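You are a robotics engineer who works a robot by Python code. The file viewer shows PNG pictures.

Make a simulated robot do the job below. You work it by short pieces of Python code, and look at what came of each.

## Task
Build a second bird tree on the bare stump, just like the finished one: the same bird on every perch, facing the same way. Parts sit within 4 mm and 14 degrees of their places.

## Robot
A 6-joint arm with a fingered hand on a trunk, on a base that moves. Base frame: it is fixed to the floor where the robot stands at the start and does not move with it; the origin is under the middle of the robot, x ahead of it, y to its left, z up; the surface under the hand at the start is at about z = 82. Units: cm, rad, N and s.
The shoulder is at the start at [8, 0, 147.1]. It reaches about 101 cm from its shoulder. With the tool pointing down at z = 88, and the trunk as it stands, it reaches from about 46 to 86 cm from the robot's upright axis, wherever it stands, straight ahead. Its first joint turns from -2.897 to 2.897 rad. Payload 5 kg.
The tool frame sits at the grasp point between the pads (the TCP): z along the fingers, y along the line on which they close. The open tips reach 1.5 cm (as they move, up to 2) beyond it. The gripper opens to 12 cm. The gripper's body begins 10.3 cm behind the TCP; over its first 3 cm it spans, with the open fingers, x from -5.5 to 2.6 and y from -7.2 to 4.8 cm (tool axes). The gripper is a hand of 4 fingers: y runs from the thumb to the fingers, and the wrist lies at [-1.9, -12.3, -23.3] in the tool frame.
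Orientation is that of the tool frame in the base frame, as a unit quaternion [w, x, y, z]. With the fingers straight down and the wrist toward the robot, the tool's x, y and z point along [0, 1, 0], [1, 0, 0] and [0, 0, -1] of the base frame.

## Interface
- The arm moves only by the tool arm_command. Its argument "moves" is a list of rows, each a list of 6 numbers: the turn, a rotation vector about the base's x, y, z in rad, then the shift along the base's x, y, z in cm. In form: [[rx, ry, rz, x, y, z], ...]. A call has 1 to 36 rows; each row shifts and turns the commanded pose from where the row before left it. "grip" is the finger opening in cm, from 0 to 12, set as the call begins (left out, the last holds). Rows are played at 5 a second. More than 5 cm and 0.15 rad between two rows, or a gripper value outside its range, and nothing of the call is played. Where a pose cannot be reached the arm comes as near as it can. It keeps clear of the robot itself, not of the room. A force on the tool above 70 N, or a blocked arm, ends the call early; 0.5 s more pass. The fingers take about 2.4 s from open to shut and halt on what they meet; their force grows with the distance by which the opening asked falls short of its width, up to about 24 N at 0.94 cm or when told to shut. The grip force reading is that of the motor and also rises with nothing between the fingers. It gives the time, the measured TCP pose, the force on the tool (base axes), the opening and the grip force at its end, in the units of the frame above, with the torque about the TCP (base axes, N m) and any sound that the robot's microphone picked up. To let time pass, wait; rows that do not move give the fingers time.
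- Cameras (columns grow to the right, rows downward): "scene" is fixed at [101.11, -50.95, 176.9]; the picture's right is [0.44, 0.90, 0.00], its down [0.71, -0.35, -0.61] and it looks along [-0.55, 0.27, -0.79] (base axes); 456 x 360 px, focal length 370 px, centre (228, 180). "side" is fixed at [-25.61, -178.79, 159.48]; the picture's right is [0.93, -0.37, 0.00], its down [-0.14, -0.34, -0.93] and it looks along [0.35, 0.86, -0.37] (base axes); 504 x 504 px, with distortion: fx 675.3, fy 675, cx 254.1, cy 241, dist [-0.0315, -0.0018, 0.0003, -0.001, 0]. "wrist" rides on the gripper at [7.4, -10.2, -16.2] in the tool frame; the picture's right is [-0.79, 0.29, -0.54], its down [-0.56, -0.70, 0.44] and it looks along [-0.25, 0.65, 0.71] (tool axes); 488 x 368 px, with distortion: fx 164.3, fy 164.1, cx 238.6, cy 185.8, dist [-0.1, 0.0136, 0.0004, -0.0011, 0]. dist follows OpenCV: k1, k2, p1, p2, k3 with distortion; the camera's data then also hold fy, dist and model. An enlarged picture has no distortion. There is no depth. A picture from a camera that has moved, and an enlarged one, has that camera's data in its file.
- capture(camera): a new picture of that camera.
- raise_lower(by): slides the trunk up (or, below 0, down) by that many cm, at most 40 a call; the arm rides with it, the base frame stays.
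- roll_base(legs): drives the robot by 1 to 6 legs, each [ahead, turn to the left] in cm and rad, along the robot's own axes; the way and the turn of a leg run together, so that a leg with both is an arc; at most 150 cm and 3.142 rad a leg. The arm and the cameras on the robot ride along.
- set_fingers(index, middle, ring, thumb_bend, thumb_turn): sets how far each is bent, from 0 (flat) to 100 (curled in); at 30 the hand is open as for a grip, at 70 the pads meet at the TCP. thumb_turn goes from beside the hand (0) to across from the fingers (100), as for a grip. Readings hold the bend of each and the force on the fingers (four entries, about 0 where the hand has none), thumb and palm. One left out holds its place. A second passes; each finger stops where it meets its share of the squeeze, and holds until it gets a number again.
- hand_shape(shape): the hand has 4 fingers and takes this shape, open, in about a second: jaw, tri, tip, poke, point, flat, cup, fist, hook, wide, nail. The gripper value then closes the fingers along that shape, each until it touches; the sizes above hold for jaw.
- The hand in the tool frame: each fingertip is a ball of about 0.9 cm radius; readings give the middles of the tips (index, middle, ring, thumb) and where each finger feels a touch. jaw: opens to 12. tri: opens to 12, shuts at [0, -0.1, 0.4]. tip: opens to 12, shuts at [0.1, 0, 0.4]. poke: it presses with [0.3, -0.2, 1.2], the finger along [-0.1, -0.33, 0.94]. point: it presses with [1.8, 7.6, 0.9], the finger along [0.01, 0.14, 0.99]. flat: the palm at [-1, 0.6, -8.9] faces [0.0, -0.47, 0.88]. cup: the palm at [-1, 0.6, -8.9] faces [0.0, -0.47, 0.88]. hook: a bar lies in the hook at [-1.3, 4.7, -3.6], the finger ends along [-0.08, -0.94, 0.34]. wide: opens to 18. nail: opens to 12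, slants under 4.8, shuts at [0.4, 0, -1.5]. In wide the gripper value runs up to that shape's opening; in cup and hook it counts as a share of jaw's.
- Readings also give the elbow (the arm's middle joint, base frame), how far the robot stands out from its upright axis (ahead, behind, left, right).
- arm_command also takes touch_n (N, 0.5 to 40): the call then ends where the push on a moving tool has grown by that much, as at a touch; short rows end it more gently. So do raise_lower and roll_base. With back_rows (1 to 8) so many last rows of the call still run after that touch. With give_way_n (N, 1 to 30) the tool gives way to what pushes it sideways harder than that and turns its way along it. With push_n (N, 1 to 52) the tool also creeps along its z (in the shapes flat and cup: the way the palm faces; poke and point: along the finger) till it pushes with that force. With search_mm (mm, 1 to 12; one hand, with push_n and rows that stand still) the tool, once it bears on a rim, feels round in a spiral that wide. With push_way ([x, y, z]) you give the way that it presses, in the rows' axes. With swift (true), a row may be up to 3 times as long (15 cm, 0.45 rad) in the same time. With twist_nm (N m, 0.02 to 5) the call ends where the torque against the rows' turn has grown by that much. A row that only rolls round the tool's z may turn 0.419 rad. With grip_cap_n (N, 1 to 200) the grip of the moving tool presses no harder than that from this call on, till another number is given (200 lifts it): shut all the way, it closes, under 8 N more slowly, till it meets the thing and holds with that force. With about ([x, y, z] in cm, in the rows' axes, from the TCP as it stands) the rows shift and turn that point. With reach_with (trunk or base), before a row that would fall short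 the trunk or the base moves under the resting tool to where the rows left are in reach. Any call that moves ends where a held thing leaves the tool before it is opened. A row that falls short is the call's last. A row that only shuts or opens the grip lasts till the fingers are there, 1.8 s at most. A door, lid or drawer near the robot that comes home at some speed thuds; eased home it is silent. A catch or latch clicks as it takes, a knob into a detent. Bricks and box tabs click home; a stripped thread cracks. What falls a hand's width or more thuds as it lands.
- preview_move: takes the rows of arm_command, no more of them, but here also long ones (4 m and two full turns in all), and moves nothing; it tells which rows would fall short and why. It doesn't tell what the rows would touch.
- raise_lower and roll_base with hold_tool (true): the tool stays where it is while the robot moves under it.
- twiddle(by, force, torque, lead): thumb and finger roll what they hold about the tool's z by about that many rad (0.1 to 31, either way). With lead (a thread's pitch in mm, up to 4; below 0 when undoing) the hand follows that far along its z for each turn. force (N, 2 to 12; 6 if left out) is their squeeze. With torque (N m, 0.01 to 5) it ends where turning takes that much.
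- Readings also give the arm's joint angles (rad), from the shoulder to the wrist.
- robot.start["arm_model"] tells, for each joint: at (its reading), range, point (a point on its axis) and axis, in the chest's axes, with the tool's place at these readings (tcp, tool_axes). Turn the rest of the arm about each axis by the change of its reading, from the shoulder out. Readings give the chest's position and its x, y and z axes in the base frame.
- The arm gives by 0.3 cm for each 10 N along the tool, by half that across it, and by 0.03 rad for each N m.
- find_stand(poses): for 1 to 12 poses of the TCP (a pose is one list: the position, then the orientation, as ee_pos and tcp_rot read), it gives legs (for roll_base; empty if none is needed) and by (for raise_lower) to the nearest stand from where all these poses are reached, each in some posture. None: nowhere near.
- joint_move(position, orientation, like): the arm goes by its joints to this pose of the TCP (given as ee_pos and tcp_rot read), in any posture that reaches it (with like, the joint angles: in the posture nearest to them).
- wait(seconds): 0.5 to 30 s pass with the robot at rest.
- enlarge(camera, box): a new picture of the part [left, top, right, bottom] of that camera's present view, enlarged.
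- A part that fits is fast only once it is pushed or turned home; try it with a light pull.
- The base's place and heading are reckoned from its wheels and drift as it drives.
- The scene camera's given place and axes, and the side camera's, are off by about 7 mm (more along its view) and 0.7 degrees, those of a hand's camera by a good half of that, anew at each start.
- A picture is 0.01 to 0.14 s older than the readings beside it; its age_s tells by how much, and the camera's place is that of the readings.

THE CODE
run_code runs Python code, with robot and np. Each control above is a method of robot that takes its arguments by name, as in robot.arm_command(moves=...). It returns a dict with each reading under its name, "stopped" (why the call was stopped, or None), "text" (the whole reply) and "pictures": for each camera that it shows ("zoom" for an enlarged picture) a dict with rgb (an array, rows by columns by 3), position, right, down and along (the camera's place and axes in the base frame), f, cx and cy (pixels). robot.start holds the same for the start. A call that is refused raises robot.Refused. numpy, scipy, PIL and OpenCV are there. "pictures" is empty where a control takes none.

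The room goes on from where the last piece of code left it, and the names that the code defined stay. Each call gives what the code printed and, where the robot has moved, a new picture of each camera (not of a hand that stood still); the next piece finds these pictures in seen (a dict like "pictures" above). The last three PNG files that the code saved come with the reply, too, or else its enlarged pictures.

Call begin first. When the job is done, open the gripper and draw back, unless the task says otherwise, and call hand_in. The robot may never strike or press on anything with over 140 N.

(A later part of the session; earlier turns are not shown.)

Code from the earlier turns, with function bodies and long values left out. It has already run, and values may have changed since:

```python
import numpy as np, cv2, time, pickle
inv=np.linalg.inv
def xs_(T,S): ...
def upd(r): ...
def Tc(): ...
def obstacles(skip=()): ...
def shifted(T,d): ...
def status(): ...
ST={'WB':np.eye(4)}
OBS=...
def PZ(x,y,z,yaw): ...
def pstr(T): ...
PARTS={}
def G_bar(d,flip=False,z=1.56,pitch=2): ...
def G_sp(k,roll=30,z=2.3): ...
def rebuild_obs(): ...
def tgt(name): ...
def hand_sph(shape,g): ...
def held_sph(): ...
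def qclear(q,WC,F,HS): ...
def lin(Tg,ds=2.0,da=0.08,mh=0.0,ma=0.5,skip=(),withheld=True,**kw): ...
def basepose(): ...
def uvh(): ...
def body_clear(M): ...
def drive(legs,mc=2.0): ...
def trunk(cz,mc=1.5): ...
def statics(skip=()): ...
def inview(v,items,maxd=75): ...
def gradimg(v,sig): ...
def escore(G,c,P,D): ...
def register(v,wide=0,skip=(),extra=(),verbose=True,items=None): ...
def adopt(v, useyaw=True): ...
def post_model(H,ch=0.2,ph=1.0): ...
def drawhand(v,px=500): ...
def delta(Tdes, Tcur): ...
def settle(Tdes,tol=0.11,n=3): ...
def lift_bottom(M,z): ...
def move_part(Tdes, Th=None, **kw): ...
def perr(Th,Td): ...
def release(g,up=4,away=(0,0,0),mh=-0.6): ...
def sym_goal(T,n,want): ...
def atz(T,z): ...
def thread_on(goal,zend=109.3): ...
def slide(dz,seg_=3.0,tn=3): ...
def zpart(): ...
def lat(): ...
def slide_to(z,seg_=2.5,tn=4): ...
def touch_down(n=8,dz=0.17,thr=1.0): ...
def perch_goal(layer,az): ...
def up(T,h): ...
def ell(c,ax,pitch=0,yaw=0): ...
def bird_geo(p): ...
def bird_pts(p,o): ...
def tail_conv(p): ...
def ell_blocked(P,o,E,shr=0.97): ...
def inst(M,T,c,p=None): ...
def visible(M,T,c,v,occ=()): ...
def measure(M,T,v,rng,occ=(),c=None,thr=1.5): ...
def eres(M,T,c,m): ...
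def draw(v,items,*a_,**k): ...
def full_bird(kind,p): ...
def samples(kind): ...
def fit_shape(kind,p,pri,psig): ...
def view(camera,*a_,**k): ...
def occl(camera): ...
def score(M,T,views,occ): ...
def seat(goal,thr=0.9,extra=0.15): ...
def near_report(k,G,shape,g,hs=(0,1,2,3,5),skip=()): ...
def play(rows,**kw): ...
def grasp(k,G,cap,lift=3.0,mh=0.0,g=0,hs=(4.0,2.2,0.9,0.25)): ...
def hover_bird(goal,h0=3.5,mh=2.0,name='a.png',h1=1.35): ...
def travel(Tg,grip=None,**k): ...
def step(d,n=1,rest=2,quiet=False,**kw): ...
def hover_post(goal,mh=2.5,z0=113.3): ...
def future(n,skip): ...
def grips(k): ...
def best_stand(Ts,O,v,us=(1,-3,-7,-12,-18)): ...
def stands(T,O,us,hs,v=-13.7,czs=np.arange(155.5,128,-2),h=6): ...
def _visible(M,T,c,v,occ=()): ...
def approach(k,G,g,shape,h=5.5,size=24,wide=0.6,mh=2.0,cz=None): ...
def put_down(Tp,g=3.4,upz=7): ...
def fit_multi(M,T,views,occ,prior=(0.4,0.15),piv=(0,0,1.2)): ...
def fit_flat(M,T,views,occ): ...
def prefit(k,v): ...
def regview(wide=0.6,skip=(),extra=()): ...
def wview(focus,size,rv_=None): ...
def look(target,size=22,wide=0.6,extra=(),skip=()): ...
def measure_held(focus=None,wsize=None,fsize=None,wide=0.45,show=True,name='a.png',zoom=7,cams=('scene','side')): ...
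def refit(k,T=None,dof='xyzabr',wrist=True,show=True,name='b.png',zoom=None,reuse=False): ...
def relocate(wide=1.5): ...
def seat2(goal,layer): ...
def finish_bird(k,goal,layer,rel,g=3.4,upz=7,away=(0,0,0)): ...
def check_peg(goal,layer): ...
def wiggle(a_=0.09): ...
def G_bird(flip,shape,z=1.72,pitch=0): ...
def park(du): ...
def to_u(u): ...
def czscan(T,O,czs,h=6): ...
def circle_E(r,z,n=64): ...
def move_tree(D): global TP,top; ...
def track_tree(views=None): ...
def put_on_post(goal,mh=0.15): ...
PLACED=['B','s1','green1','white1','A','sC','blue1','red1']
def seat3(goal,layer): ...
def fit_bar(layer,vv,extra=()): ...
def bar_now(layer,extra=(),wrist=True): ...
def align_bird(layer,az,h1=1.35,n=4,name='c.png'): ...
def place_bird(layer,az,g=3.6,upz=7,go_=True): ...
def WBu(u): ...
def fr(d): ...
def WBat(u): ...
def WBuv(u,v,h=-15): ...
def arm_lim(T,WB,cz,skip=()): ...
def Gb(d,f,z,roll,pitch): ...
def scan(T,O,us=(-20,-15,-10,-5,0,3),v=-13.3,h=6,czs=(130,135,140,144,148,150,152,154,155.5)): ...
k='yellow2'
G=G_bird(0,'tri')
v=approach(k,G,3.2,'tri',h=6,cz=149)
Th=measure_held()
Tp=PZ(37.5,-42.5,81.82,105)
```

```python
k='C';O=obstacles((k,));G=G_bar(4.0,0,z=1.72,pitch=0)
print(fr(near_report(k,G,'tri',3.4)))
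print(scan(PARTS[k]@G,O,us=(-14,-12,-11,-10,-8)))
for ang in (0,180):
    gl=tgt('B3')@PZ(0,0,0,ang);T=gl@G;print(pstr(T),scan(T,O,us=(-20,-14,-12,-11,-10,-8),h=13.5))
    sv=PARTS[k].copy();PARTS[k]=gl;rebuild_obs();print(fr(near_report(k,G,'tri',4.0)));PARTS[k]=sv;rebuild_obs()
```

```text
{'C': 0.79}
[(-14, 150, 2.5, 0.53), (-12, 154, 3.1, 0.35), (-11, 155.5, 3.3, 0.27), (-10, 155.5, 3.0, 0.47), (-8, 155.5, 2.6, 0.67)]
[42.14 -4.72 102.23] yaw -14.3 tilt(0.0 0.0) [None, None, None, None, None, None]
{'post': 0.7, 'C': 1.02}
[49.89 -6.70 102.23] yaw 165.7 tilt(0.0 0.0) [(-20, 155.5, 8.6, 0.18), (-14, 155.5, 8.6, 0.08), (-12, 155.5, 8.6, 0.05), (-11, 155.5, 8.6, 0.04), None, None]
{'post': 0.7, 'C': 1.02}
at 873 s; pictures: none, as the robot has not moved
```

```python
to_u(-10)
G=G_bar(4.2,0,z=1.72,pitch=0)
czscan(PARTS[k]@G,obstacles((k,)),[152,154,155.5])
v=approach(k,G,3.4,'tri',h=6)
prefit(k,v);status()
```

```text
plan ends: arm 16.0 22.1 hand 3.4 15.0 self 5.7 11.2
  path nodes 2 rows 20 min clear [13.85  4.52]
  drove: clear 15.5 stopped None uvh [-10.01 -13.59 -15.1 ]
  reg [-0.12  0.03  0.12] [-0.03 -0.07 -0.12] 2886/5418 tcp shift [-0.12  0.    0.13]
  uvh [-10.11 -13.49 -15.23]
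[(152, (2.2, 0.74, 0.78, 10.0)), (154, (2.6, 0.6, 0.64, 10.1)), (155.5, (3.0, 0.45, 0.49, 10.3))]
  plan ends: arm 28.2 3.7 hand 20.5 3.6 self 11.2 13.2
  path nodes 2 rows 24 min clear [3.74 3.63]
  reg [ 0.14  0.02 -0.14] [ 0.07  0.04 -0.1 ] 665/949 tcp shift [ 0.11  0.03 -0.15]
  true-cmd [-0.04 -0.02 -0.17] [-0.05  0.18 -0.02]
  descent clearance (arm, hand, self, joint) [ 2.92  2.24 13.33  0.49] to part 0.8
  fit [63.86 -11.09 81.80] yaw 79.1 tilt(0.0 0.0) moved [0.01 0.   0.  ] [ 0.    0.   -0.05] ['wr 212/250', 'sc 231/282', 'si 255/349']
  wrist score 0.65
t 888.0 p [ 62.98 -15.25  89.5 ] cmd [ 63.13 -15.2   89.52] F [-0.3, 0.5, 0.5] open 3.41 gf 0.1 ff [0.0, 0.1, 0.1, 0.0, 0.0, 0.0] q [-0.23  0.5   0.    0.92 -0.13 -0.79  0.21] chestz 155.5
at 888 s; pictures: scene, wrist, side, b.png
```

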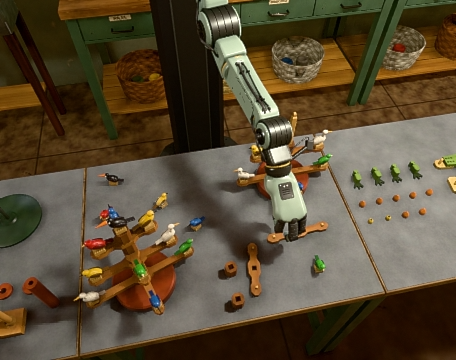

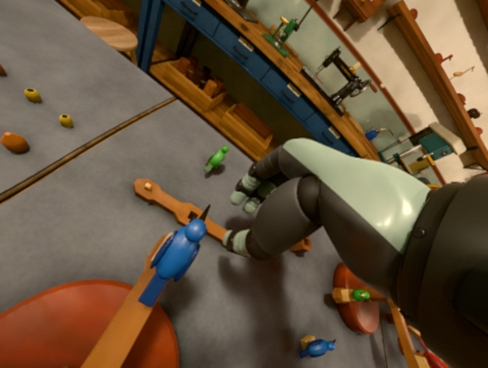

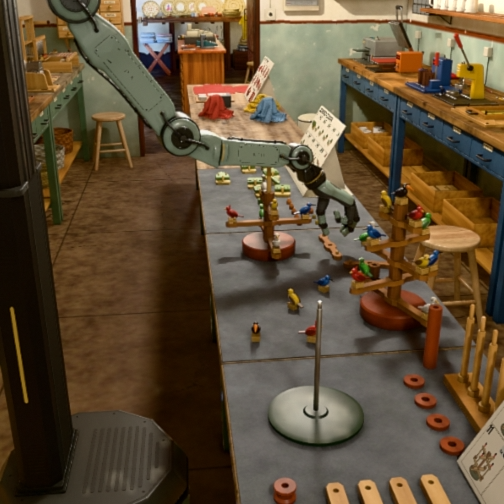

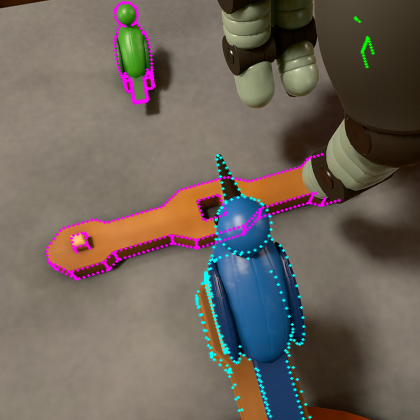

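```python
grasp(k,G,16,lift=4)
status()
Th=measure_held();print(pstr(Th),pstr(inv(ST['G'])))
```

```text
at grip [ 0.1   0.22 -0.07] [0.9, 0.1, 0.1, 0.1, 0.4, 0.0]
  raised [ 0.05  0.21 -0.09] [0.0, 0.0, 0.0, 0.1, 1.1, 0.1]
  closed 1.21 16.5 [8.6, 7.1, 0.0, 0.0, 14.5, 0.1] [[1.14, 0.78, 0.7], [-1.08, 0.71, 0.36], None, [-0.01, -1.02, 0.38]]
  lifted 1.2 [7.2, 7.3, 0.0, 0.0, 14.6, 0.0]
t 898.7 p [ 62.96 -15.02  87.52] cmd [ 63.06 -15.09  87.55] F [0.4, 0.3, 0.1] open 1.2 gf 16.3 ff [7.2, 7.3, 0.0, 0.0, 14.6, 0.0] q [-0.23  0.53  0.    0.83 -0.14 -0.72  0.24] chestz 155.5
  reg [ 0.1   0.01 -0.04] [ 0.03  0.06 -0.14] 436/586 tcp shift [ 0.06 -0.   -0.06]
  fit [63.65 -11.05 85.86] yaw 79.4 tilt(1.1 0.1) moved [-0.11  0.07  0.04] [-0.01  0.93  0.49] ['wr 194/205', 'sc 188/213', 'si 157/210']
[63.65 -11.05 85.86] yaw 79.4 tilt(1.1 0.1) [4.01 -0.16 1.60] yaw -0.7 tilt(0.2 0.9)
at 899 s; pictures: scene, wrist, side, a.png
```

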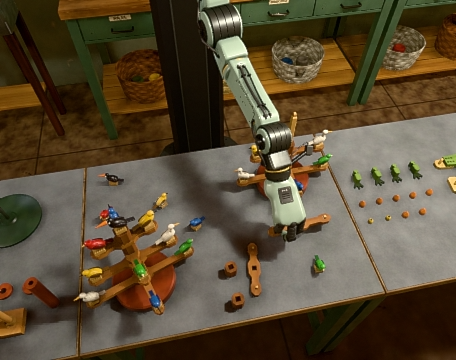

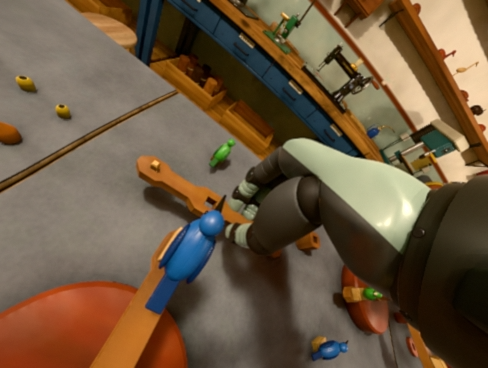

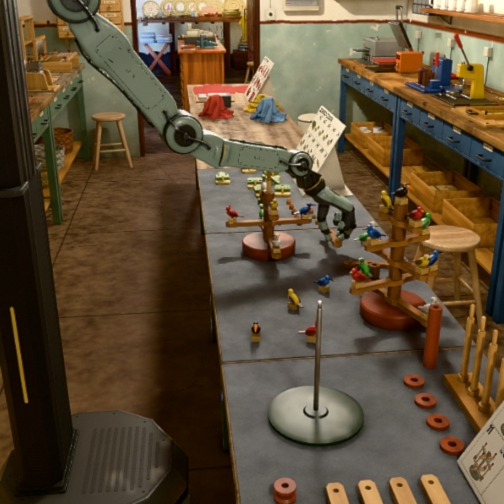

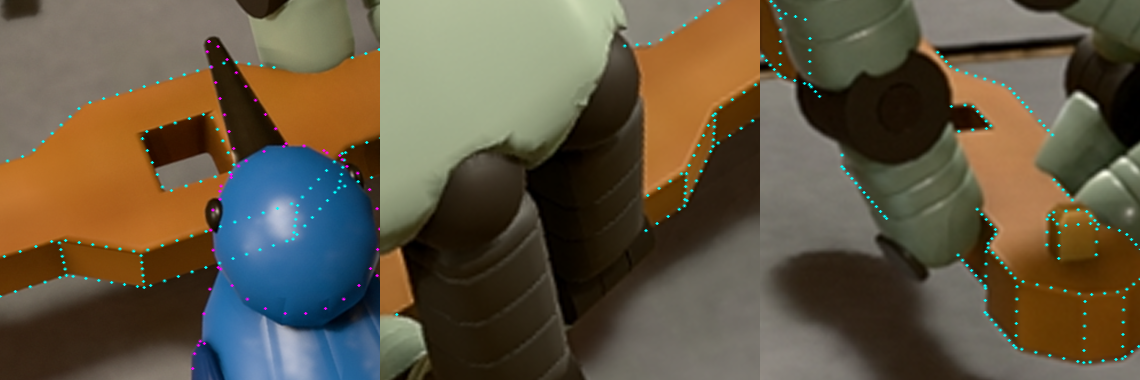

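```python
to_u(-21)
track_tree()
goal=sym_goal(tgt('B3'),2,76);print(pstr(goal),pstr(goal@ST['G']))
Th=hover_post(goal);status()
```

```text
plan ends: arm 3.4 28.1 hand 3.5 13.1 self 13.4 11.2
  path nodes 2 rows 26 min clear [4.33 4.36]
  drove: clear 12.7 stopped None uvh [-21.22 -13.05 -15.17]
  reg [-0.18  0.07  0.07] [ 0.04 -0.09 -0.11] 2483/4762 tcp shift [-0.18  0.07  0.08]
  uvh [-21.4  -12.91 -15.28]
  tree moved [ 0. -0.] -0.01
[46.02 -5.71 100.51] yaw 165.7 tilt(0.0 0.0) [49.93 -6.62 102.10] yaw 165.0 tilt(0.0 0.9)
  plan ends: arm 28.2 19.0 hand 14.3 1.5 self 11.2 16.8
  path nodes 3 rows 27 min clear [18.98  1.53]
  reg [ 0.05 -0.   -0.06] [-0.01 -0.03  0.14] 1600/2634 tcp shift [ 0.04  0.02 -0.05]
  fit [45.96 -5.86 113.12] yaw 165.5 tilt(-0.4 0.6) moved [-0.11 -0.12 -0.06] [-0.57 -0.14 -0.15] ['wr 233/266', 'sc 131/180', 'si 202/363']
  part-goal [-0.06 -0.15 12.61] rot [-0.62 -0.36 -0.16]
  slide clearance [ 8.64  0.93 16.6   0.25]
  reg [ 0.16 -0.13 -0.09] [0.01 0.05 0.07] 1504/2481 tcp shift [ 0.14 -0.11 -0.1 ]
  fit [46.01 -5.68 111.83] yaw 166.0 tilt(-0.1 0.0) moved [-0.12  0.1   0.04] [-0.07 -0.19  0.13] ['wr 233/266', 'sc 133/171', 'si 212/358']
  part-goal [-0.01  0.03 11.32] rot [-0.04 -0.1   0.36]
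t 916.4 p [ 50.04  -6.44 113.52] cmd [ 50.04  -6.46 113.53] F [0.1, 0.5, -0.7] open 1.31 gf 15.7 ff [8.0, 7.8, 0.0, 0.1, 15.7, 0.0] q [-0.11  0.81  0.    1.06  0.68 -1.75 -1.3 ] chestz 155.6
at 916 s; pictures: scene, wrist, side, a.png
```

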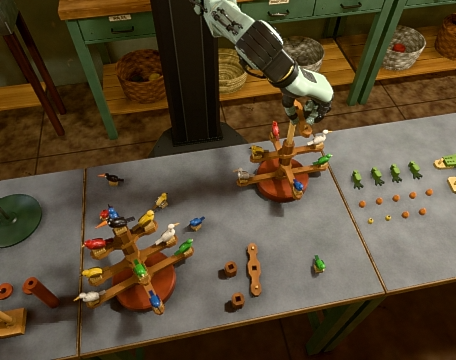

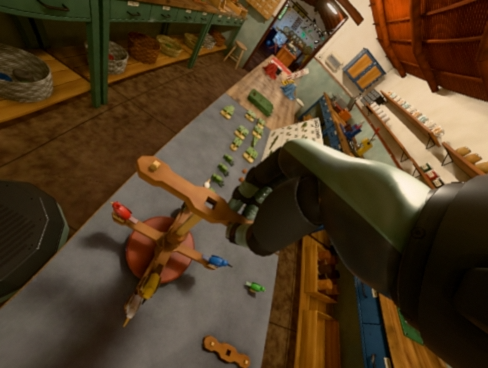

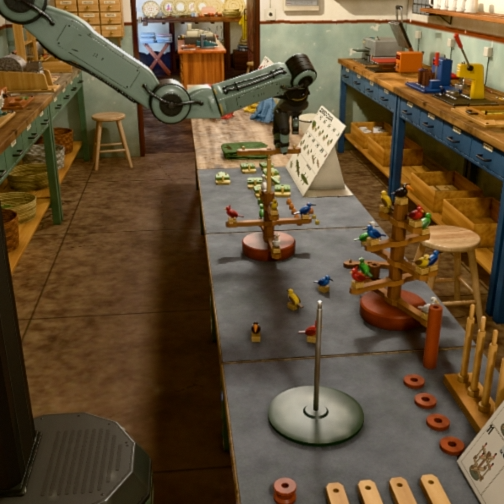

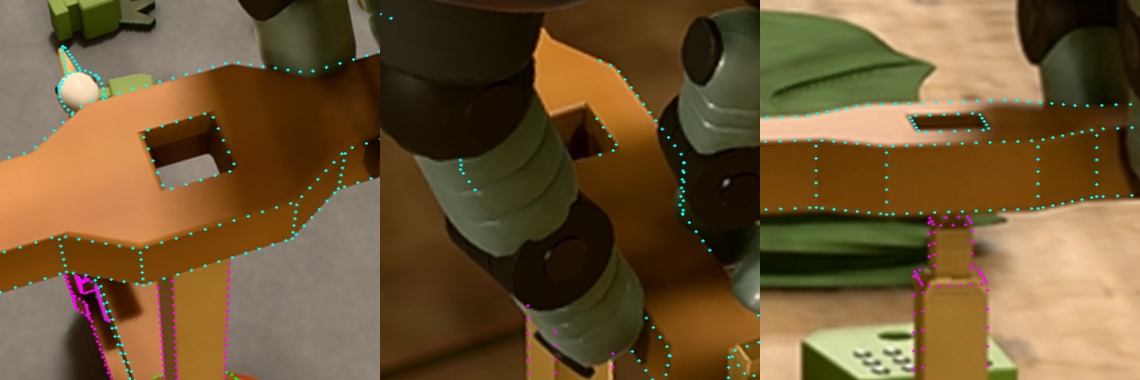

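```python
ok=put_on_post(goal);print(ok);status()
```

```text
z 110.74 F [0.23, -0.26, 0.01] ff [7.9, 7.7, 0.0, 15.7]
  z 110.55 F [0.06, 0.17, 0.07] ff [7.9, 7.8, 0.1, 15.6]
  z 110.24 F [-0.12, 0.08, -0.31] ff [7.9, 7.8, 0.0, 15.6]
  z 109.90 F [0.03, -0.31, -0.13] ff [7.9, 7.8, 0.0, 15.7]
  z 109.74 F [-0.37, -0.61, -0.11] ff [7.8, 7.8, 0.1, 15.8]
  z 109.40 F [0.19, -0.68, -0.34] ff [7.8, 7.7, 0.0, 15.6]
  z 107.02 F [0.24, -0.03, -0.49] ff [7.9, 7.4, 0.1, 15.2]
  z 104.42 F [-0.95, 0.21, -0.6] ff [8.1, 7.2, 0.0, 15.2]
  z 101.91 F [-0.25, -0.16, -0.48] ff [7.7, 7.4, 0.0, 15.2]
  z 101.02 F [-0.17, 0.3, -0.73] ff [8.6, 7.0, 0.0, 15.5]
  z 100.99 F [-0.98, 0.26, -0.55] ff [8.6, 6.9, 0.0, 15.5]
  z 100.93 F [-0.39, -0.32, -0.27] ff [8.5, 6.9, 0.0, 15.5]
  z 100.56 F [-0.09, -0.11, -0.27] ff [8.5, 6.9, 0.1, 15.6]
  z 100.40 F [-0.22, 0.23, 1.13] ff [8.2, 7.6, 0.0, 15.8]
  reg [ 0.1  -0.19  0.01] [-0.01  0.12  0.05] 1645/2563 tcp shift [ 0.06 -0.19 -0.01]
  fit [46.00 -5.68 100.46] yaw 166.1 tilt(2.7 0.1) moved [-0.02  0.02 -0.05] [-0.12  2.66  0.44] ['wr 212/249', 'sc 89/122', 'si 230/349']
  part-goal [-0.02  0.02 -0.05] rot [-0.12  2.66  0.44]
True
t 933.3 p [ 50.03  -6.44 101.96] cmd [ 50.    -6.49 102.  ] F [-0.1, -0.6, 1.5] open 1.23 gf 16.4 ff [8.2, 7.6, 0.0, 0.0, 15.8, 0.0] q [-0.11  0.81  0.    0.72  0.67 -1.48 -1.5 ] chestz 155.6
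at 933 s; pictures: scene, wrist, side, c.png
```

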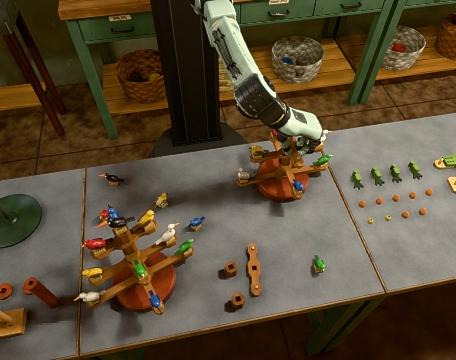

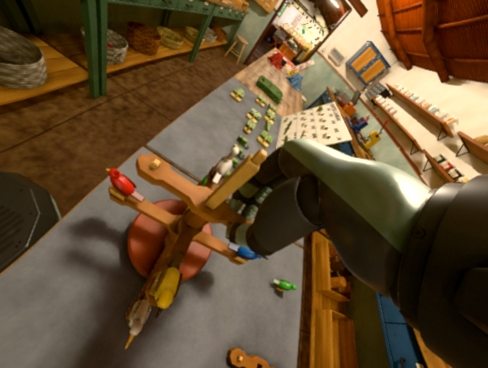

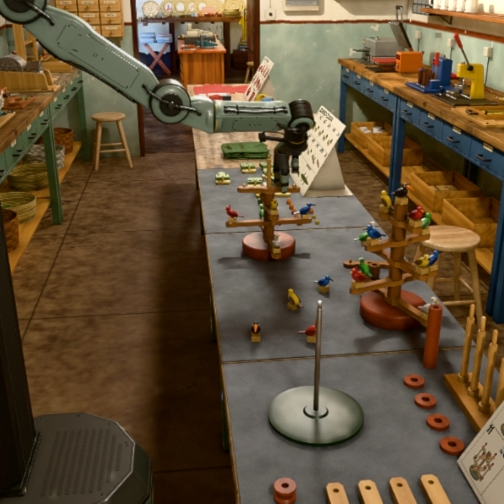

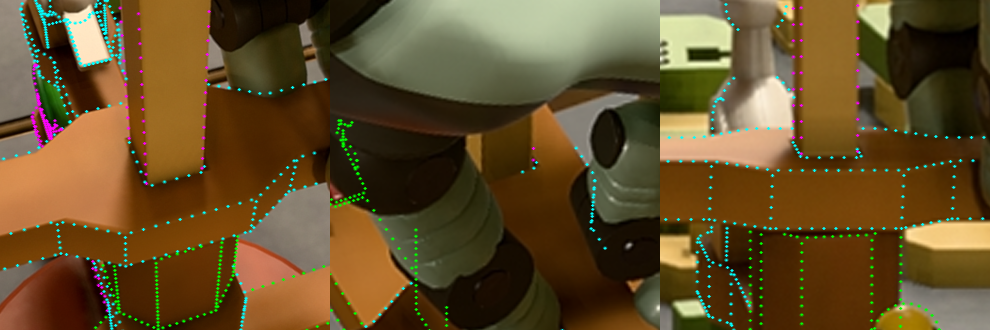

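```python
step([0,0,0.1],1,0)
release(4.0,5,-Tc()[:3,0]*1.5)
refit(k);perr(PARTS[k],goal);PLACED.append(k);status()
```

```text
z 100.47 F [-0.6, -0.4, 0.8] ff [8.2, 7.7, 0.0, 15.7]
  released: opening 3.97 ff [0.1, 0.0, 0.1, 0.0, 0.0, 0.0]
  reg [ 0.   -0.12  0.08] [0.02 0.05 0.04] 1542/2328 tcp shift [-0.02 -0.11  0.07]
  fit [46.01 -5.70 100.37] yaw 166.3 tilt(0.1 0.3) moved [ 0.01 -0.02 -0.09] [-0.17 -2.57  0.24] ['wr 261/302', 'sc 146/208', 'si 264/361']
  part-goal [-0.01  0.01 -0.14] rot [-0.31  0.1   0.67]
t 937.2 p [ 51.44  -6.86 106.99] cmd [ 51.46  -6.87 107.04] F [-0.2, -0.9, 0.4] open 3.97 gf 0.2 ff [0.1, 0.0, 0.1, 0.0, 0.0, 0.1] q [-0.11  0.85  0.    0.78  0.67 -1.57 -1.44] chestz 155.6
at 937 s; pictures: scene, wrist, side, b.png
```

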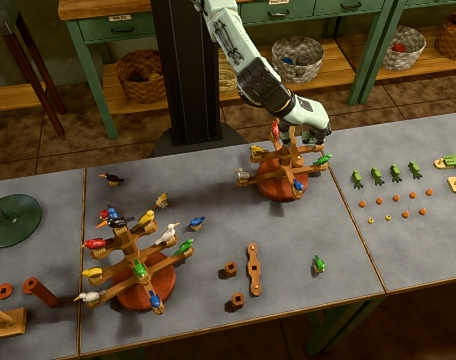

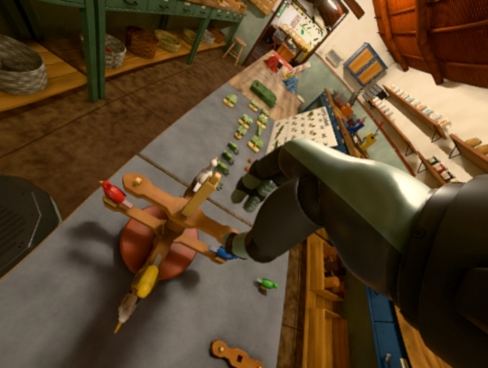

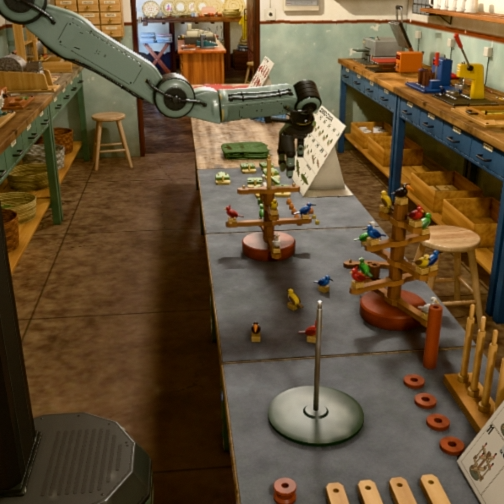

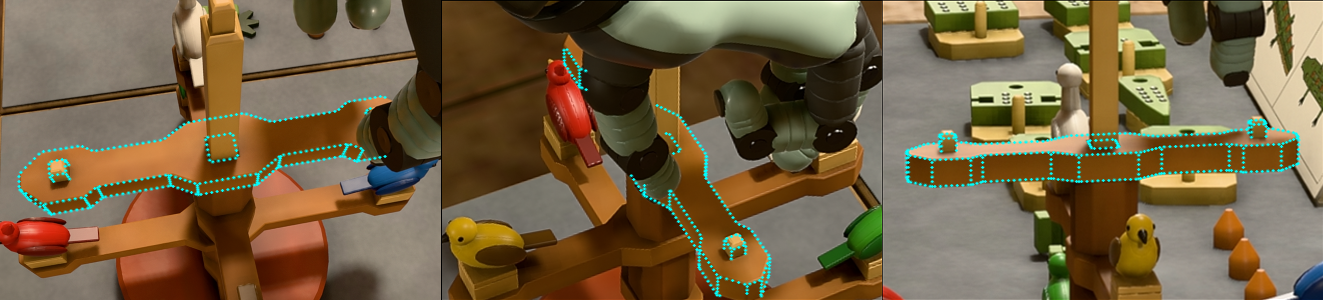

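```python
to_u(1.5)
k='sM';G=G_sp(3,0,2.5);O=obstacles((k,))
print(fr(near_report(k,G,'tri',4.5)));czscan(PARTS[k]@G,O,[148,150,152,154,155.5])
gl=sym_goal(tgt('S3'),4,-14)
for kk in range(4):
    T=tgt('S3')@PZ(0,0,0,90*kk)@G;print(pstr(T),scan(T,O,us=(-10,-5,0,1.5),h=10))
```

```text
plan ends: arm 12.8 28.2 hand 3.9 22.0 self 17.3 11.2
  path nodes 2 rows 27 min clear [13.48  3.42]
  drove: clear 14.7 stopped None uvh [  1.56 -13.15 -14.99]
  reg [ 0.1  -0.15 -0.  ] [ 0.16 -0.04  0.06] 2127/3818 tcp shift [ 0.12 -0.1  -0.03]
  uvh [  1.7  -13.28 -14.93]
{'D': 1.26, 'sM': 0.75}
[(148, (4.8, 0.41, 0.87, 10.8)), (150, (6.3, 0.46, 0.77, 10.9)), (152, (7.9, 0.51, 0.65, 11.0)), (154, (9.1, 0.42, 0.45, 11.2)), (155.5, None)]
[46.02 -5.71 104.89] yaw -14.3 tilt(0.0 0.0) [None, None, None, None]
[46.02 -5.71 104.89] yaw 75.7 tilt(0.0 0.0) [(-10, 155.5, 9.5, 0.25), (-5, 155.5, 9.5, 0.2), (0, 152, 9.5, 0.04), None]
[46.02 -5.71 104.89] yaw 165.7 tilt(0.0 0.0) [None, None, None, None]
[46.02 -5.71 104.89] yaw -104.3 tilt(0.0 0.0) [None, None, None, None]
at 946 s; pictures: scene, wrist, side, 4071_zoom.png, 4072_zoom.png, 4073_zoom.png
```

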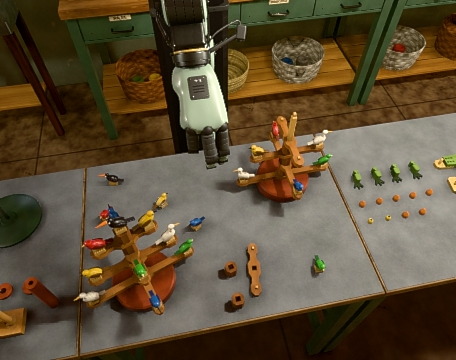

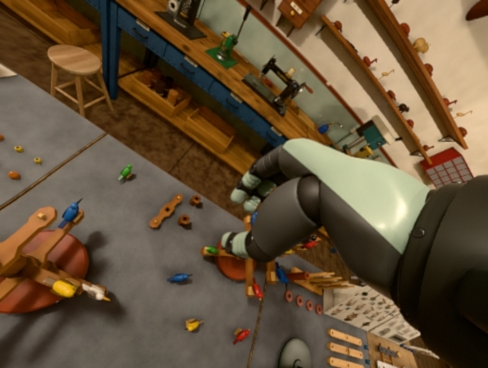

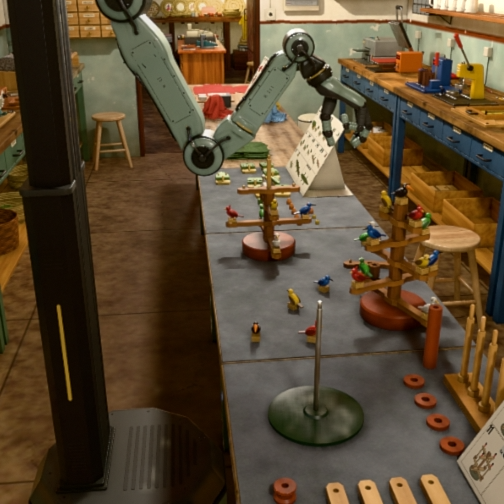

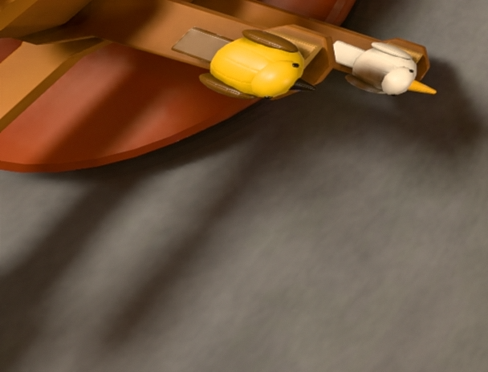

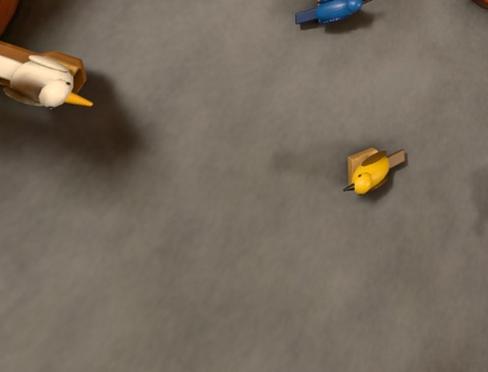

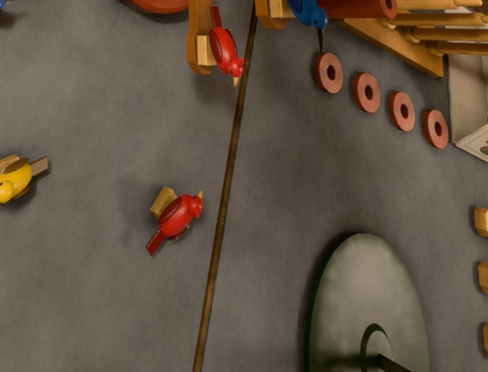

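```python
v=approach(k,G,4.5,'tri',h=6,cz=152)
prefit(k,v);status()
```

```text
plan ends: arm 21.4 10.1 hand 14.5 6.2 self 11.2 14.1
  path nodes 2 rows 24 min clear [10.08  5.72]
  reg [-0.15 -0.31  0.08] [-0.01 -0.02 -0.03] 819/1112 tcp shift [-0.15 -0.31  0.08]
  true-cmd [-0.19 -0.33  0.11] [-0.16 -0.04 -0.17]
  descent clearance (arm, hand, self, joint) [ 8.59  1.42 14.23  0.55] to part 0.75
  fit [65.84 -33.42 81.80] yaw -2.6 tilt(0.0 0.0) moved [-0.01  0.    0.  ] [ 0.    0.   -0.49] ['wr 181/193', 'sc 176/204', 'si 121/198']
  wrist score 0.69
t 955.7 p [ 65.64 -33.77  90.82] cmd [ 65.68 -33.75  90.79] F [-1.1, 0.2, 0.0] open 4.44 gf 0.0 ff [0.0, 0.0, 0.0, 0.0, 0.0, 0.1] q [-0.17  0.58  0.    0.93 -0.65 -1.48  1.57] chestz 152.3
at 956 s; pictures: scene, wrist, side, b.png
```

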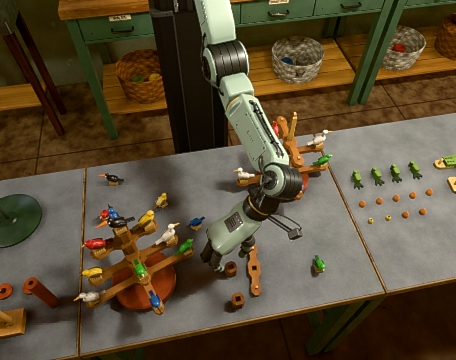

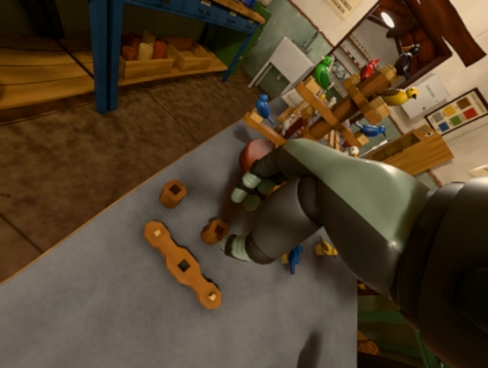

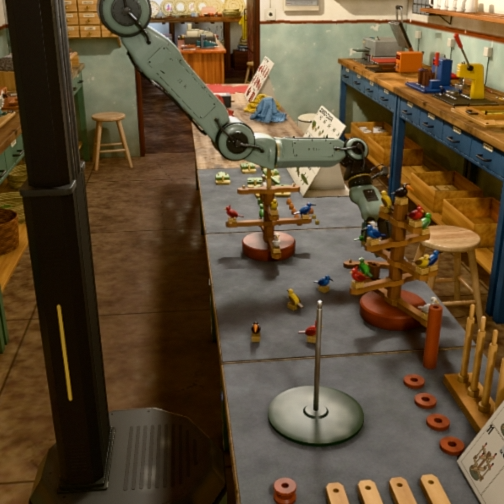

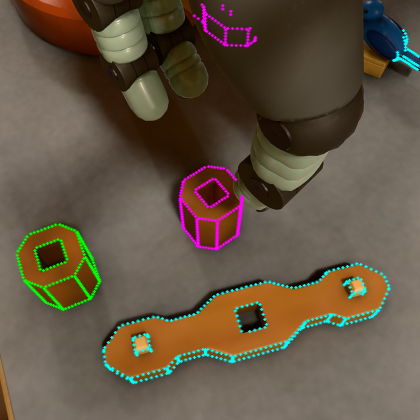

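```python
grasp(k,G,12,lift=6)
trunk(155.5);status()
Th=measure_held();print(pstr(Th),pstr(inv(ST['G'])))
```

```text
at grip [ 0.15  0.07 -0.04] [0.0, 0.0, 0.0, 0.0, 0.1, 0.0]
  closed 2.17 8.7 [2.9, 5.1, 0.0, 0.0, 7.4, 0.1] [[0.68, 1.06, 0.51], [-1.02, 1.31, 0.51], None, [-0.13, -1.57, 0.4]]
  lifted 2.1 [2.2, 5.8, 0.0, 0.0, 7.4, 0.0]
t 968.1 p [ 65.8  -33.31  93.94] cmd [ 65.8  -33.31  93.94] F [0.2, -0.3, -0.3] open 2.35 gf 8.4 ff [1.7, 6.8, 0.0, 0.1, 7.9, 0.0] q [-0.17  0.58  0.    0.93 -0.64 -1.49  1.57] chestz 155.2
  reg [ 0.03 -0.    0.07] [ 0.07 -0.03 -0.05] 731/1057 tcp shift [0.03 0.02 0.05]
  fit [65.65 -33.08 90.97] yaw -11.8 tilt(0.2 -0.8) moved [-0.03  0.26 -0.04] [ 0.54  0.08 -9.06] ['wr 113/129', 'sc 117/148', 'si 30/112']
[65.65 -33.08 90.97] yaw -11.8 tilt(0.2 -0.8) [-0.19 -0.17 3.02] yaw 9.0 tilt(0.3 0.3)
at 968 s; pictures: scene, wrist, side, a.png
```

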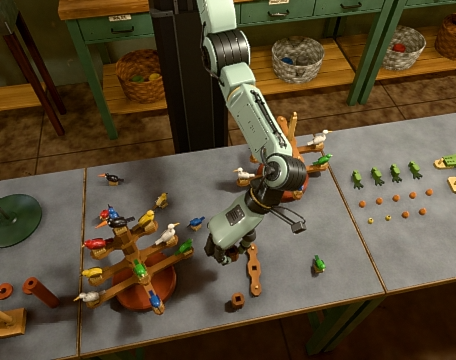

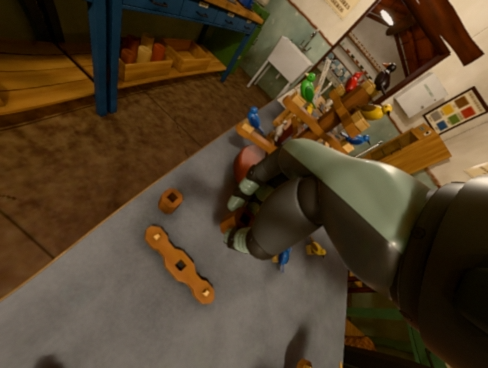

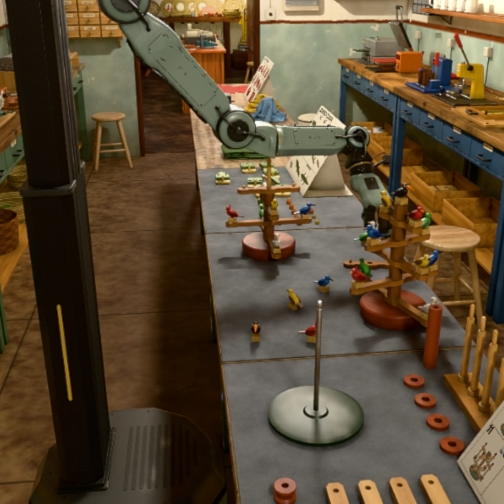

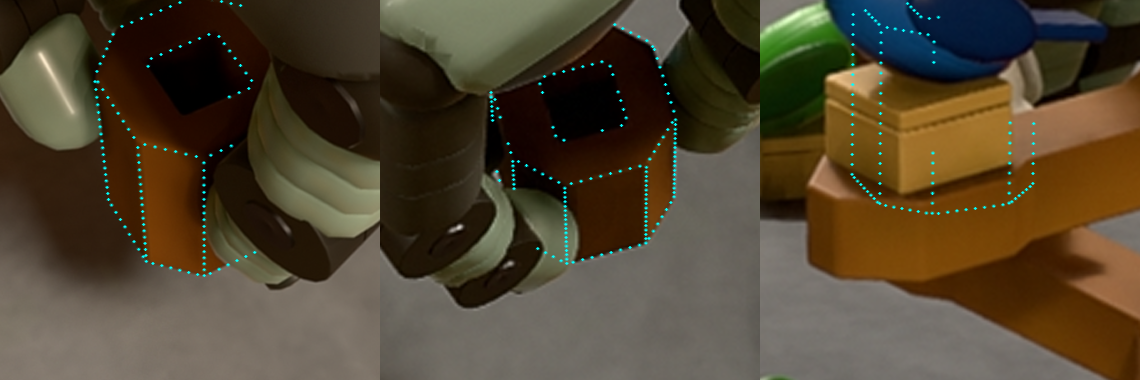

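```python
r=robot.wait(seconds=1.5);upd(r);status()
if abs(r['opening']-2.35)<0.15:
    to_u(-14);status()
    track_tree()
    goal=sym_goal(tgt('S3'),4,-14);print(pstr(goal),pstr(goal@ST['G']))
    Th=hover_post(goal);status();print(pstr(inv(ST['G'])))
```

```text
t 969.6 p [ 65.78 -33.3   93.98] cmd [ 65.8  -33.31  93.94] F [-0.4, 0.8, -0.5] open 2.35 gf 8.1 ff [1.8, 6.8, 0.1, 0.0, 8.0, 0.0] q [-0.17  0.58  0.    0.93 -0.64 -1.49  1.57] chestz 155.2
  plan ends: arm 10.2 21.5 hand 6.2 14.8 self 14.2 11.4
  path nodes 2 rows 24 min clear [10.86  5.84]
  drove: clear 15.5 stopped None uvh [-13.43 -14.18 -14.87]
  reg [-0.08  0.29  0.04] [ 0.02  0.04 -0.25] 2614/5157 tcp shift [-0.14  0.26  0.03]
  uvh [-13.62 -13.71 -15.12]
t 978.0 p [ 40.85 -28.27 121.05] cmd [ 40.85 -28.27 121.05] F [1.1, 0.2, -0.5] open 2.23 gf 8.4 ff [2.0, 6.0, 0.0, 0.0, 7.4, 0.1] q [ 0.13  0.36  0.    2.18  0.09 -1.89 -0.08] chestz 155.1
  tree moved [ 0. -0.] -0.01
[46.02 -5.71 101.91] yaw 75.7 tilt(0.0 0.0) [46.18 -5.54 104.93] yaw 84.6 tilt(0.4 0.2)
  plan ends: arm 27.9 19.6 hand 20.0 1.7 self 11.4 10.5
  path nodes 3 rows 18 min clear [19.63  1.74]
  reg [ 0.28 -0.05  0.03] [0.19 0.09 0.05] 2210/4242 tcp shift [ 0.27  0.01 -0.02]
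  fit [45.89 -5.86 113.44] yaw 75.2 tilt(-1.1 1.3) moved [-0.19 -0.24  0.04] [-1.32 -1.12 -0.43] ['wr 115/126', 'sc 57/68', 'si 101/186']
  part-goal [-0.13 -0.15 11.53] rot [-1.29 -1.08 -0.48]
  slide clearance [9.18 0.03 8.71 0.3 ]
  reg [-0.08 -0.07 -0.04] [ 0.08  0.11 -0.04] 2069/3835 tcp shift [-0.12 -0.05 -0.07]
  fit [46.17 -5.77 111.77] yaw 75.2 tilt(-0.4 -0.2) moved [ 0.21 -0.11  0.12] [ 0.23 -0.22 -0.38] ['wr 100/106', 'sc 44/57', 'si 104/186']
  part-goal [ 0.16 -0.06  9.86] rot [ 0.17 -0.38 -0.47]
  reg [-0.1  -0.02 -0.03] [ 0.04 -0.02 -0.08] 2093/3927 tcp shift [-0.11 -0.02 -0.03]
  fit [45.97 -5.76 111.86] yaw 77.6 tilt(0.3 0.4) moved [-0.03  0.08  0.01] [-0.24  0.31  1.91] ['wr 106/112', 'sc 45/53', 'si 101/184']
  part-goal [-0.04 -0.06  9.95] rot [-0.4   0.3   1.89]
  reg [-0.15 -0.13  0.06] [0.09 0.09 0.03] 2051/3814 tcp shift [-0.17 -0.1   0.03]
  fit [46.02 -5.61 111.71] yaw 75.9 tilt(0.1 -0.1) moved [ 0.12 -0.03 -0.13] [-0.15 -0.11 -0.23] ['wr 102/109', 'sc 52/60', 'si 104/187']
  part-goal [-0.    0.09  9.8 ] rot [0.12 0.12 0.23]
t 986.6 p [ 46.32  -5.13 114.67] cmd [ 46.42  -5.27 114.68] F [0.2, 0.7, -0.3] open 2.18 gf 8.8 ff [1.2, 6.6, 0.0, 0.0, 7.4, 0.0] q [-0.37  0.31  0.    2.02 -0.1  -1.71  0.18] chestz 155.0
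[-0.48 -0.04 2.97] yaw 8.1 tilt(1.6 -0.9)
at 987 s; pictures: scene, wrist, side, a.png
```

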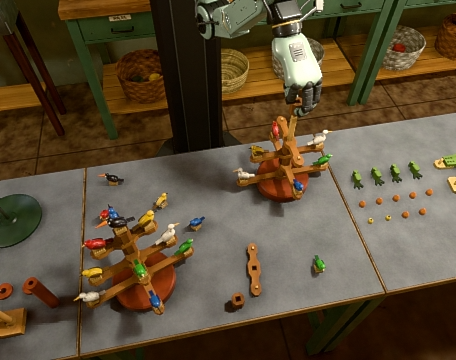

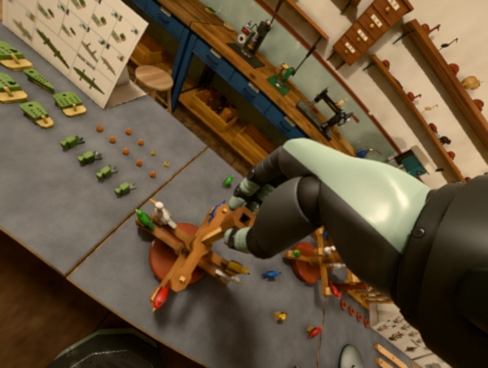

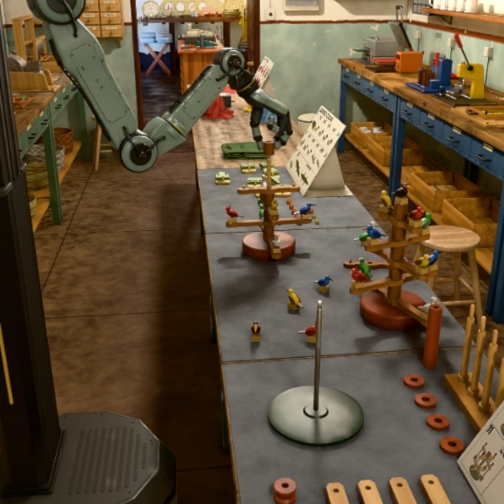

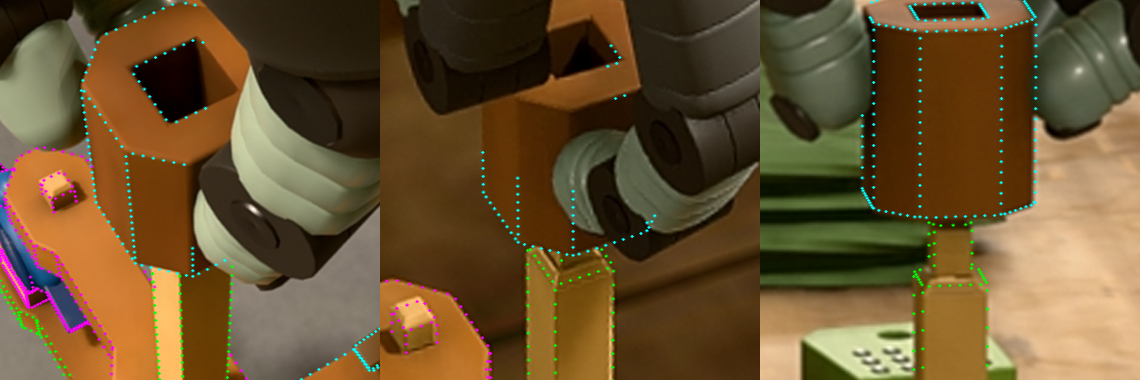

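```python
HS=hand_sph(ST['r']['shape'],ST['r']['opening']);Tg=goal@ST['G']
for h in (10,8,6,4,2,0):
    S=xs_(shifted(Tg,[0,0,h]),HS);out=[]
    for n,O_ in OBS.items():
        if n==k: continue
        D=np.linalg.norm(S[:,None,:3]-O_[None,:,:3],axis=2)-S[:,None,3]-O_[None,:,3]
        if D.min()<1.2:
            i,j=np.unravel_index(D.argmin(),D.shape);out.append((n,round(D.min(),2),HS[i].round(1).tolist()))
            D2=np.where(HS[:,2][:,None]<-1.5,D,9);i,j=np.unravel_index(D2.argmin(),D.shape);out.append(('upper',round(D2.min(),2),HS[i].round(1).tolist()))
    print(h,out)
print(ST['r'].keys())
```

```text
10 []
8 [('post', np.float64(0.98), [0.0, -2.0, 0.4, 1.0]), ('upper', np.float64(2.75), [0.0, -2.9, -1.6, 1.2])]
6 [('post', np.float64(0.36), [0.0, -2.0, 0.4, 1.0]), ('upper', np.float64(1.4), [0.0, -2.9, -1.6, 1.2])]
4 [('post', np.float64(0.36), [0.0, -2.0, 0.4, 1.0]), ('upper', np.float64(0.95), [0.0, -2.9, -1.6, 1.2])]
2 [('post', np.float64(0.35), [0.0, -2.0, 0.4, 1.0]), ('upper', np.float64(0.95), [0.0, -2.9, -1.6, 1.2])]
0 [('post', np.float64(0.35), [0.0, -2.0, 0.4, 1.0]), ('upper', np.float64(0.95), [0.0, -2.9, -1.6, 1.2])]
dict_keys(['stopped', 'text', 't', 'ee_pos', 'tcp_rot', 'contact_force', 'mean force', 'torque', 'opening', 'grasp_force', 'shape', 'bend', 'finger forces', 'fingertips', 'touch', 'joint angles', 'elbow', "joints allow a turn about the tool's z of", 'trunk travel left (down, up)', 'robot x, y, heading', 'stands out', 'chest position', 'chest axes', 'pictures'])
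at 987 s; pictures: none, as the robot has not moved
```

```python
Th=measure_held(show=False);perr(Th,goal)
if np.linalg.norm((Th[:2,3]-goal[:2,3]))>0.08:
    move_part(shifted(goal,[0,0,Th[2,3]-goal[2,3]]));Th=measure_held(show=False);perr(Th,goal)
ok=put_on_post(goal,mh=0.0);print(ok);status()
```

```text
reg [-0.15 -0.13  0.06] [0.09 0.09 0.03] 2066/3814 tcp shift [-0.17 -0.1   0.03]
  fit [46.03 -5.62 111.70] yaw 76.1 tilt(0.1 -0.1) moved [ 0.01 -0.   -0.01] [-0.02  0.    0.17] ['wr 102/109', 'sc 45/59', 'si 108/187']
  part-goal [0.01 0.09 9.79] rot [0.1  0.12 0.41]
  reg [-0.04 -0.11  0.08] [-0.    0.09 -0.02] 2089/3822 tcp shift [-0.07 -0.12  0.06]
  fit [45.96 -5.74 111.69] yaw 74.5 tilt(0.2 -0.1) moved [-0.12  0.13  0.01] [ 0.19 -0.05 -1.04] ['wr 110/113', 'sc 42/57', 'si 110/186']
  part-goal [-0.05 -0.04  9.78] rot [ 0.12  0.17 -1.17]
  z 110.57 F [0.16, -0.02, -0.03] ff [1.3, 6.6, 0.0, 7.4]
  z 110.23 F [-0.19, -0.03, -0.15] ff [1.5, 6.7, 0.1, 7.8]
  z 110.02 F [0.04, 0.32, -0.2] ff [1.8, 6.9, 0.0, 8.3]
  z 109.66 F [-1.03, 0.33, -0.37] ff [1.6, 6.3, 0.0, 8.4]
  z 109.46 F [-0.36, -0.03, -0.24] ff [1.6, 6.7, 0.0, 8.3]
  z 109.19 F [0.08, 0.09, -0.24] ff [1.6, 6.9, 0.0, 8.1]
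  z 106.81 F [-1.15, 0.3, 0.17] ff [1.5, 6.1, 0.0, 8.4]
  z 104.31 F [0.02, 0.44, 0.17] ff [1.8, 6.5, 0.0, 8.0]
  z 102.50 F [1.46, -0.32, 0.15] ff [1.7, 7.4, 0.0, 7.1]
  z 102.25 F [0.65, -0.43, 0.52] ff [1.8, 6.7, 0.0, 7.1]
  z 102.05 F [0.43, -0.24, 0.3] ff [1.7, 6.3, 0.1, 7.2]
  z 101.93 F [-0.4, 0.19, -0.37] ff [1.5, 5.7, 0.0, 7.6]
  z 101.75 F [-0.59, -0.18, 0.55] ff [1.5, 5.8, 0.0, 7.5]
  z 101.64 F [0.04, 1.04, 2.89] ff [2.5, 8.6, 0.0, 11.0]
  reg [-0.11  0.06  0.01] [ 0.09  0.08 -0.01] 1975/3313 tcp shift [-0.13  0.08 -0.02]
  fit [46.05 -5.72 101.80] yaw 75.1 tilt(0.1 -0.3) moved [ 0.03 -0.02 -0.11] [ 0.25  0.09 -0.59] ['wr 91/100', 'sc 29/33', 'si 136/171']
  part-goal [ 0.03 -0.02 -0.11] rot [ 0.25  0.09 -0.59]
True
t 1003.8 p [ 46.33  -5.34 104.63] cmd [ 46.37  -5.32 104.56] F [-0.4, 1.6, 2.0] open 2.3 gf 11.8 ff [2.5, 8.6, 0.0, 0.0, 11.0, 0.0] q [-0.37  0.18  0.    1.87 -0.1  -1.42  0.2 ] chestz 155.0
at 1004 s; pictures: scene, wrist, side, c.png
```

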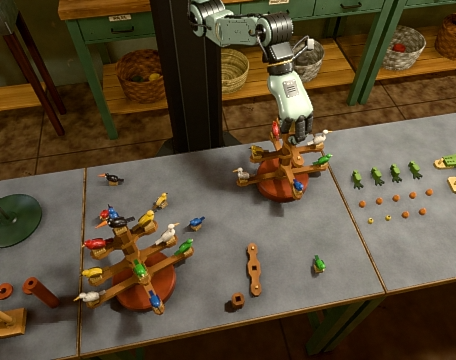

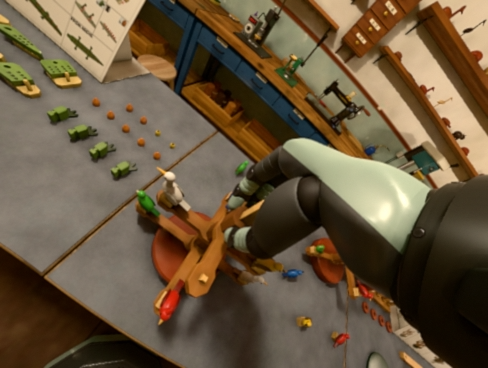

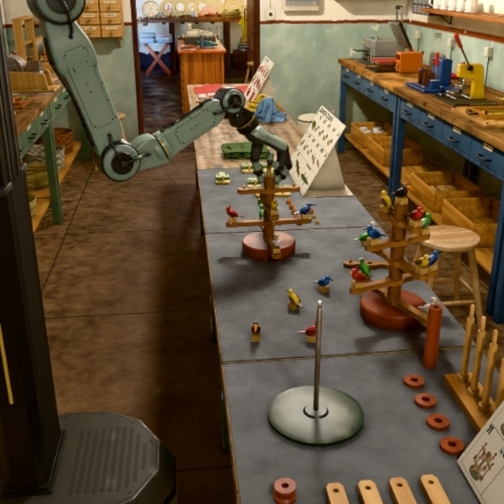

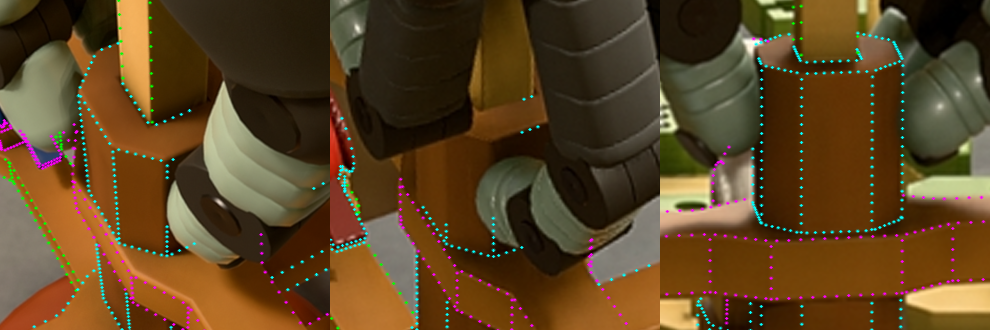

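```python
step([0,0,0.1],1,0)
release(5.0,10.5)
refit(k);perr(PARTS[k],goal);PLACED.append(k);track_tree();status()
```

```text
z 101.83 F [0.3, 0.2, 2.7] ff [2.5, 8.8, 0.0, 10.7]
  released: opening 5.05 ff [0.1, 0.1, 0.1, 0.0, 0.1, 0.0]
  reg [-0.16 -0.18 -0.04] [-0.03 -0.03 -0.16] 2117/4112 tcp shift [-0.18 -0.22 -0.03]
  fit [46.02 -5.73 101.81] yaw 75.0 tilt(0.2 0.1) moved [-0.02 -0.01  0.01] [-0.31  0.08 -0.09] ['wr 160/178', 'sc 159/179', 'si 148/186']
  part-goal [ 0.01 -0.02 -0.1 ] rot [-0.05  0.17 -0.68]
  tree moved [-0. -0.] 0.01
t 1008.8 p [ 46.42  -5.28 115.19] cmd [ 46.37  -5.31 115.16] F [0.1, 0.1, -0.2] open 5.05 gf 0.1 ff [0.0, 0.0, 0.0, 0.0, 0.0, 0.0] q [-0.37  0.31  0.    2.03 -0.1  -1.71  0.17] chestz 155.0
at 1009 s; pictures: scene, wrist, side, b.png
```

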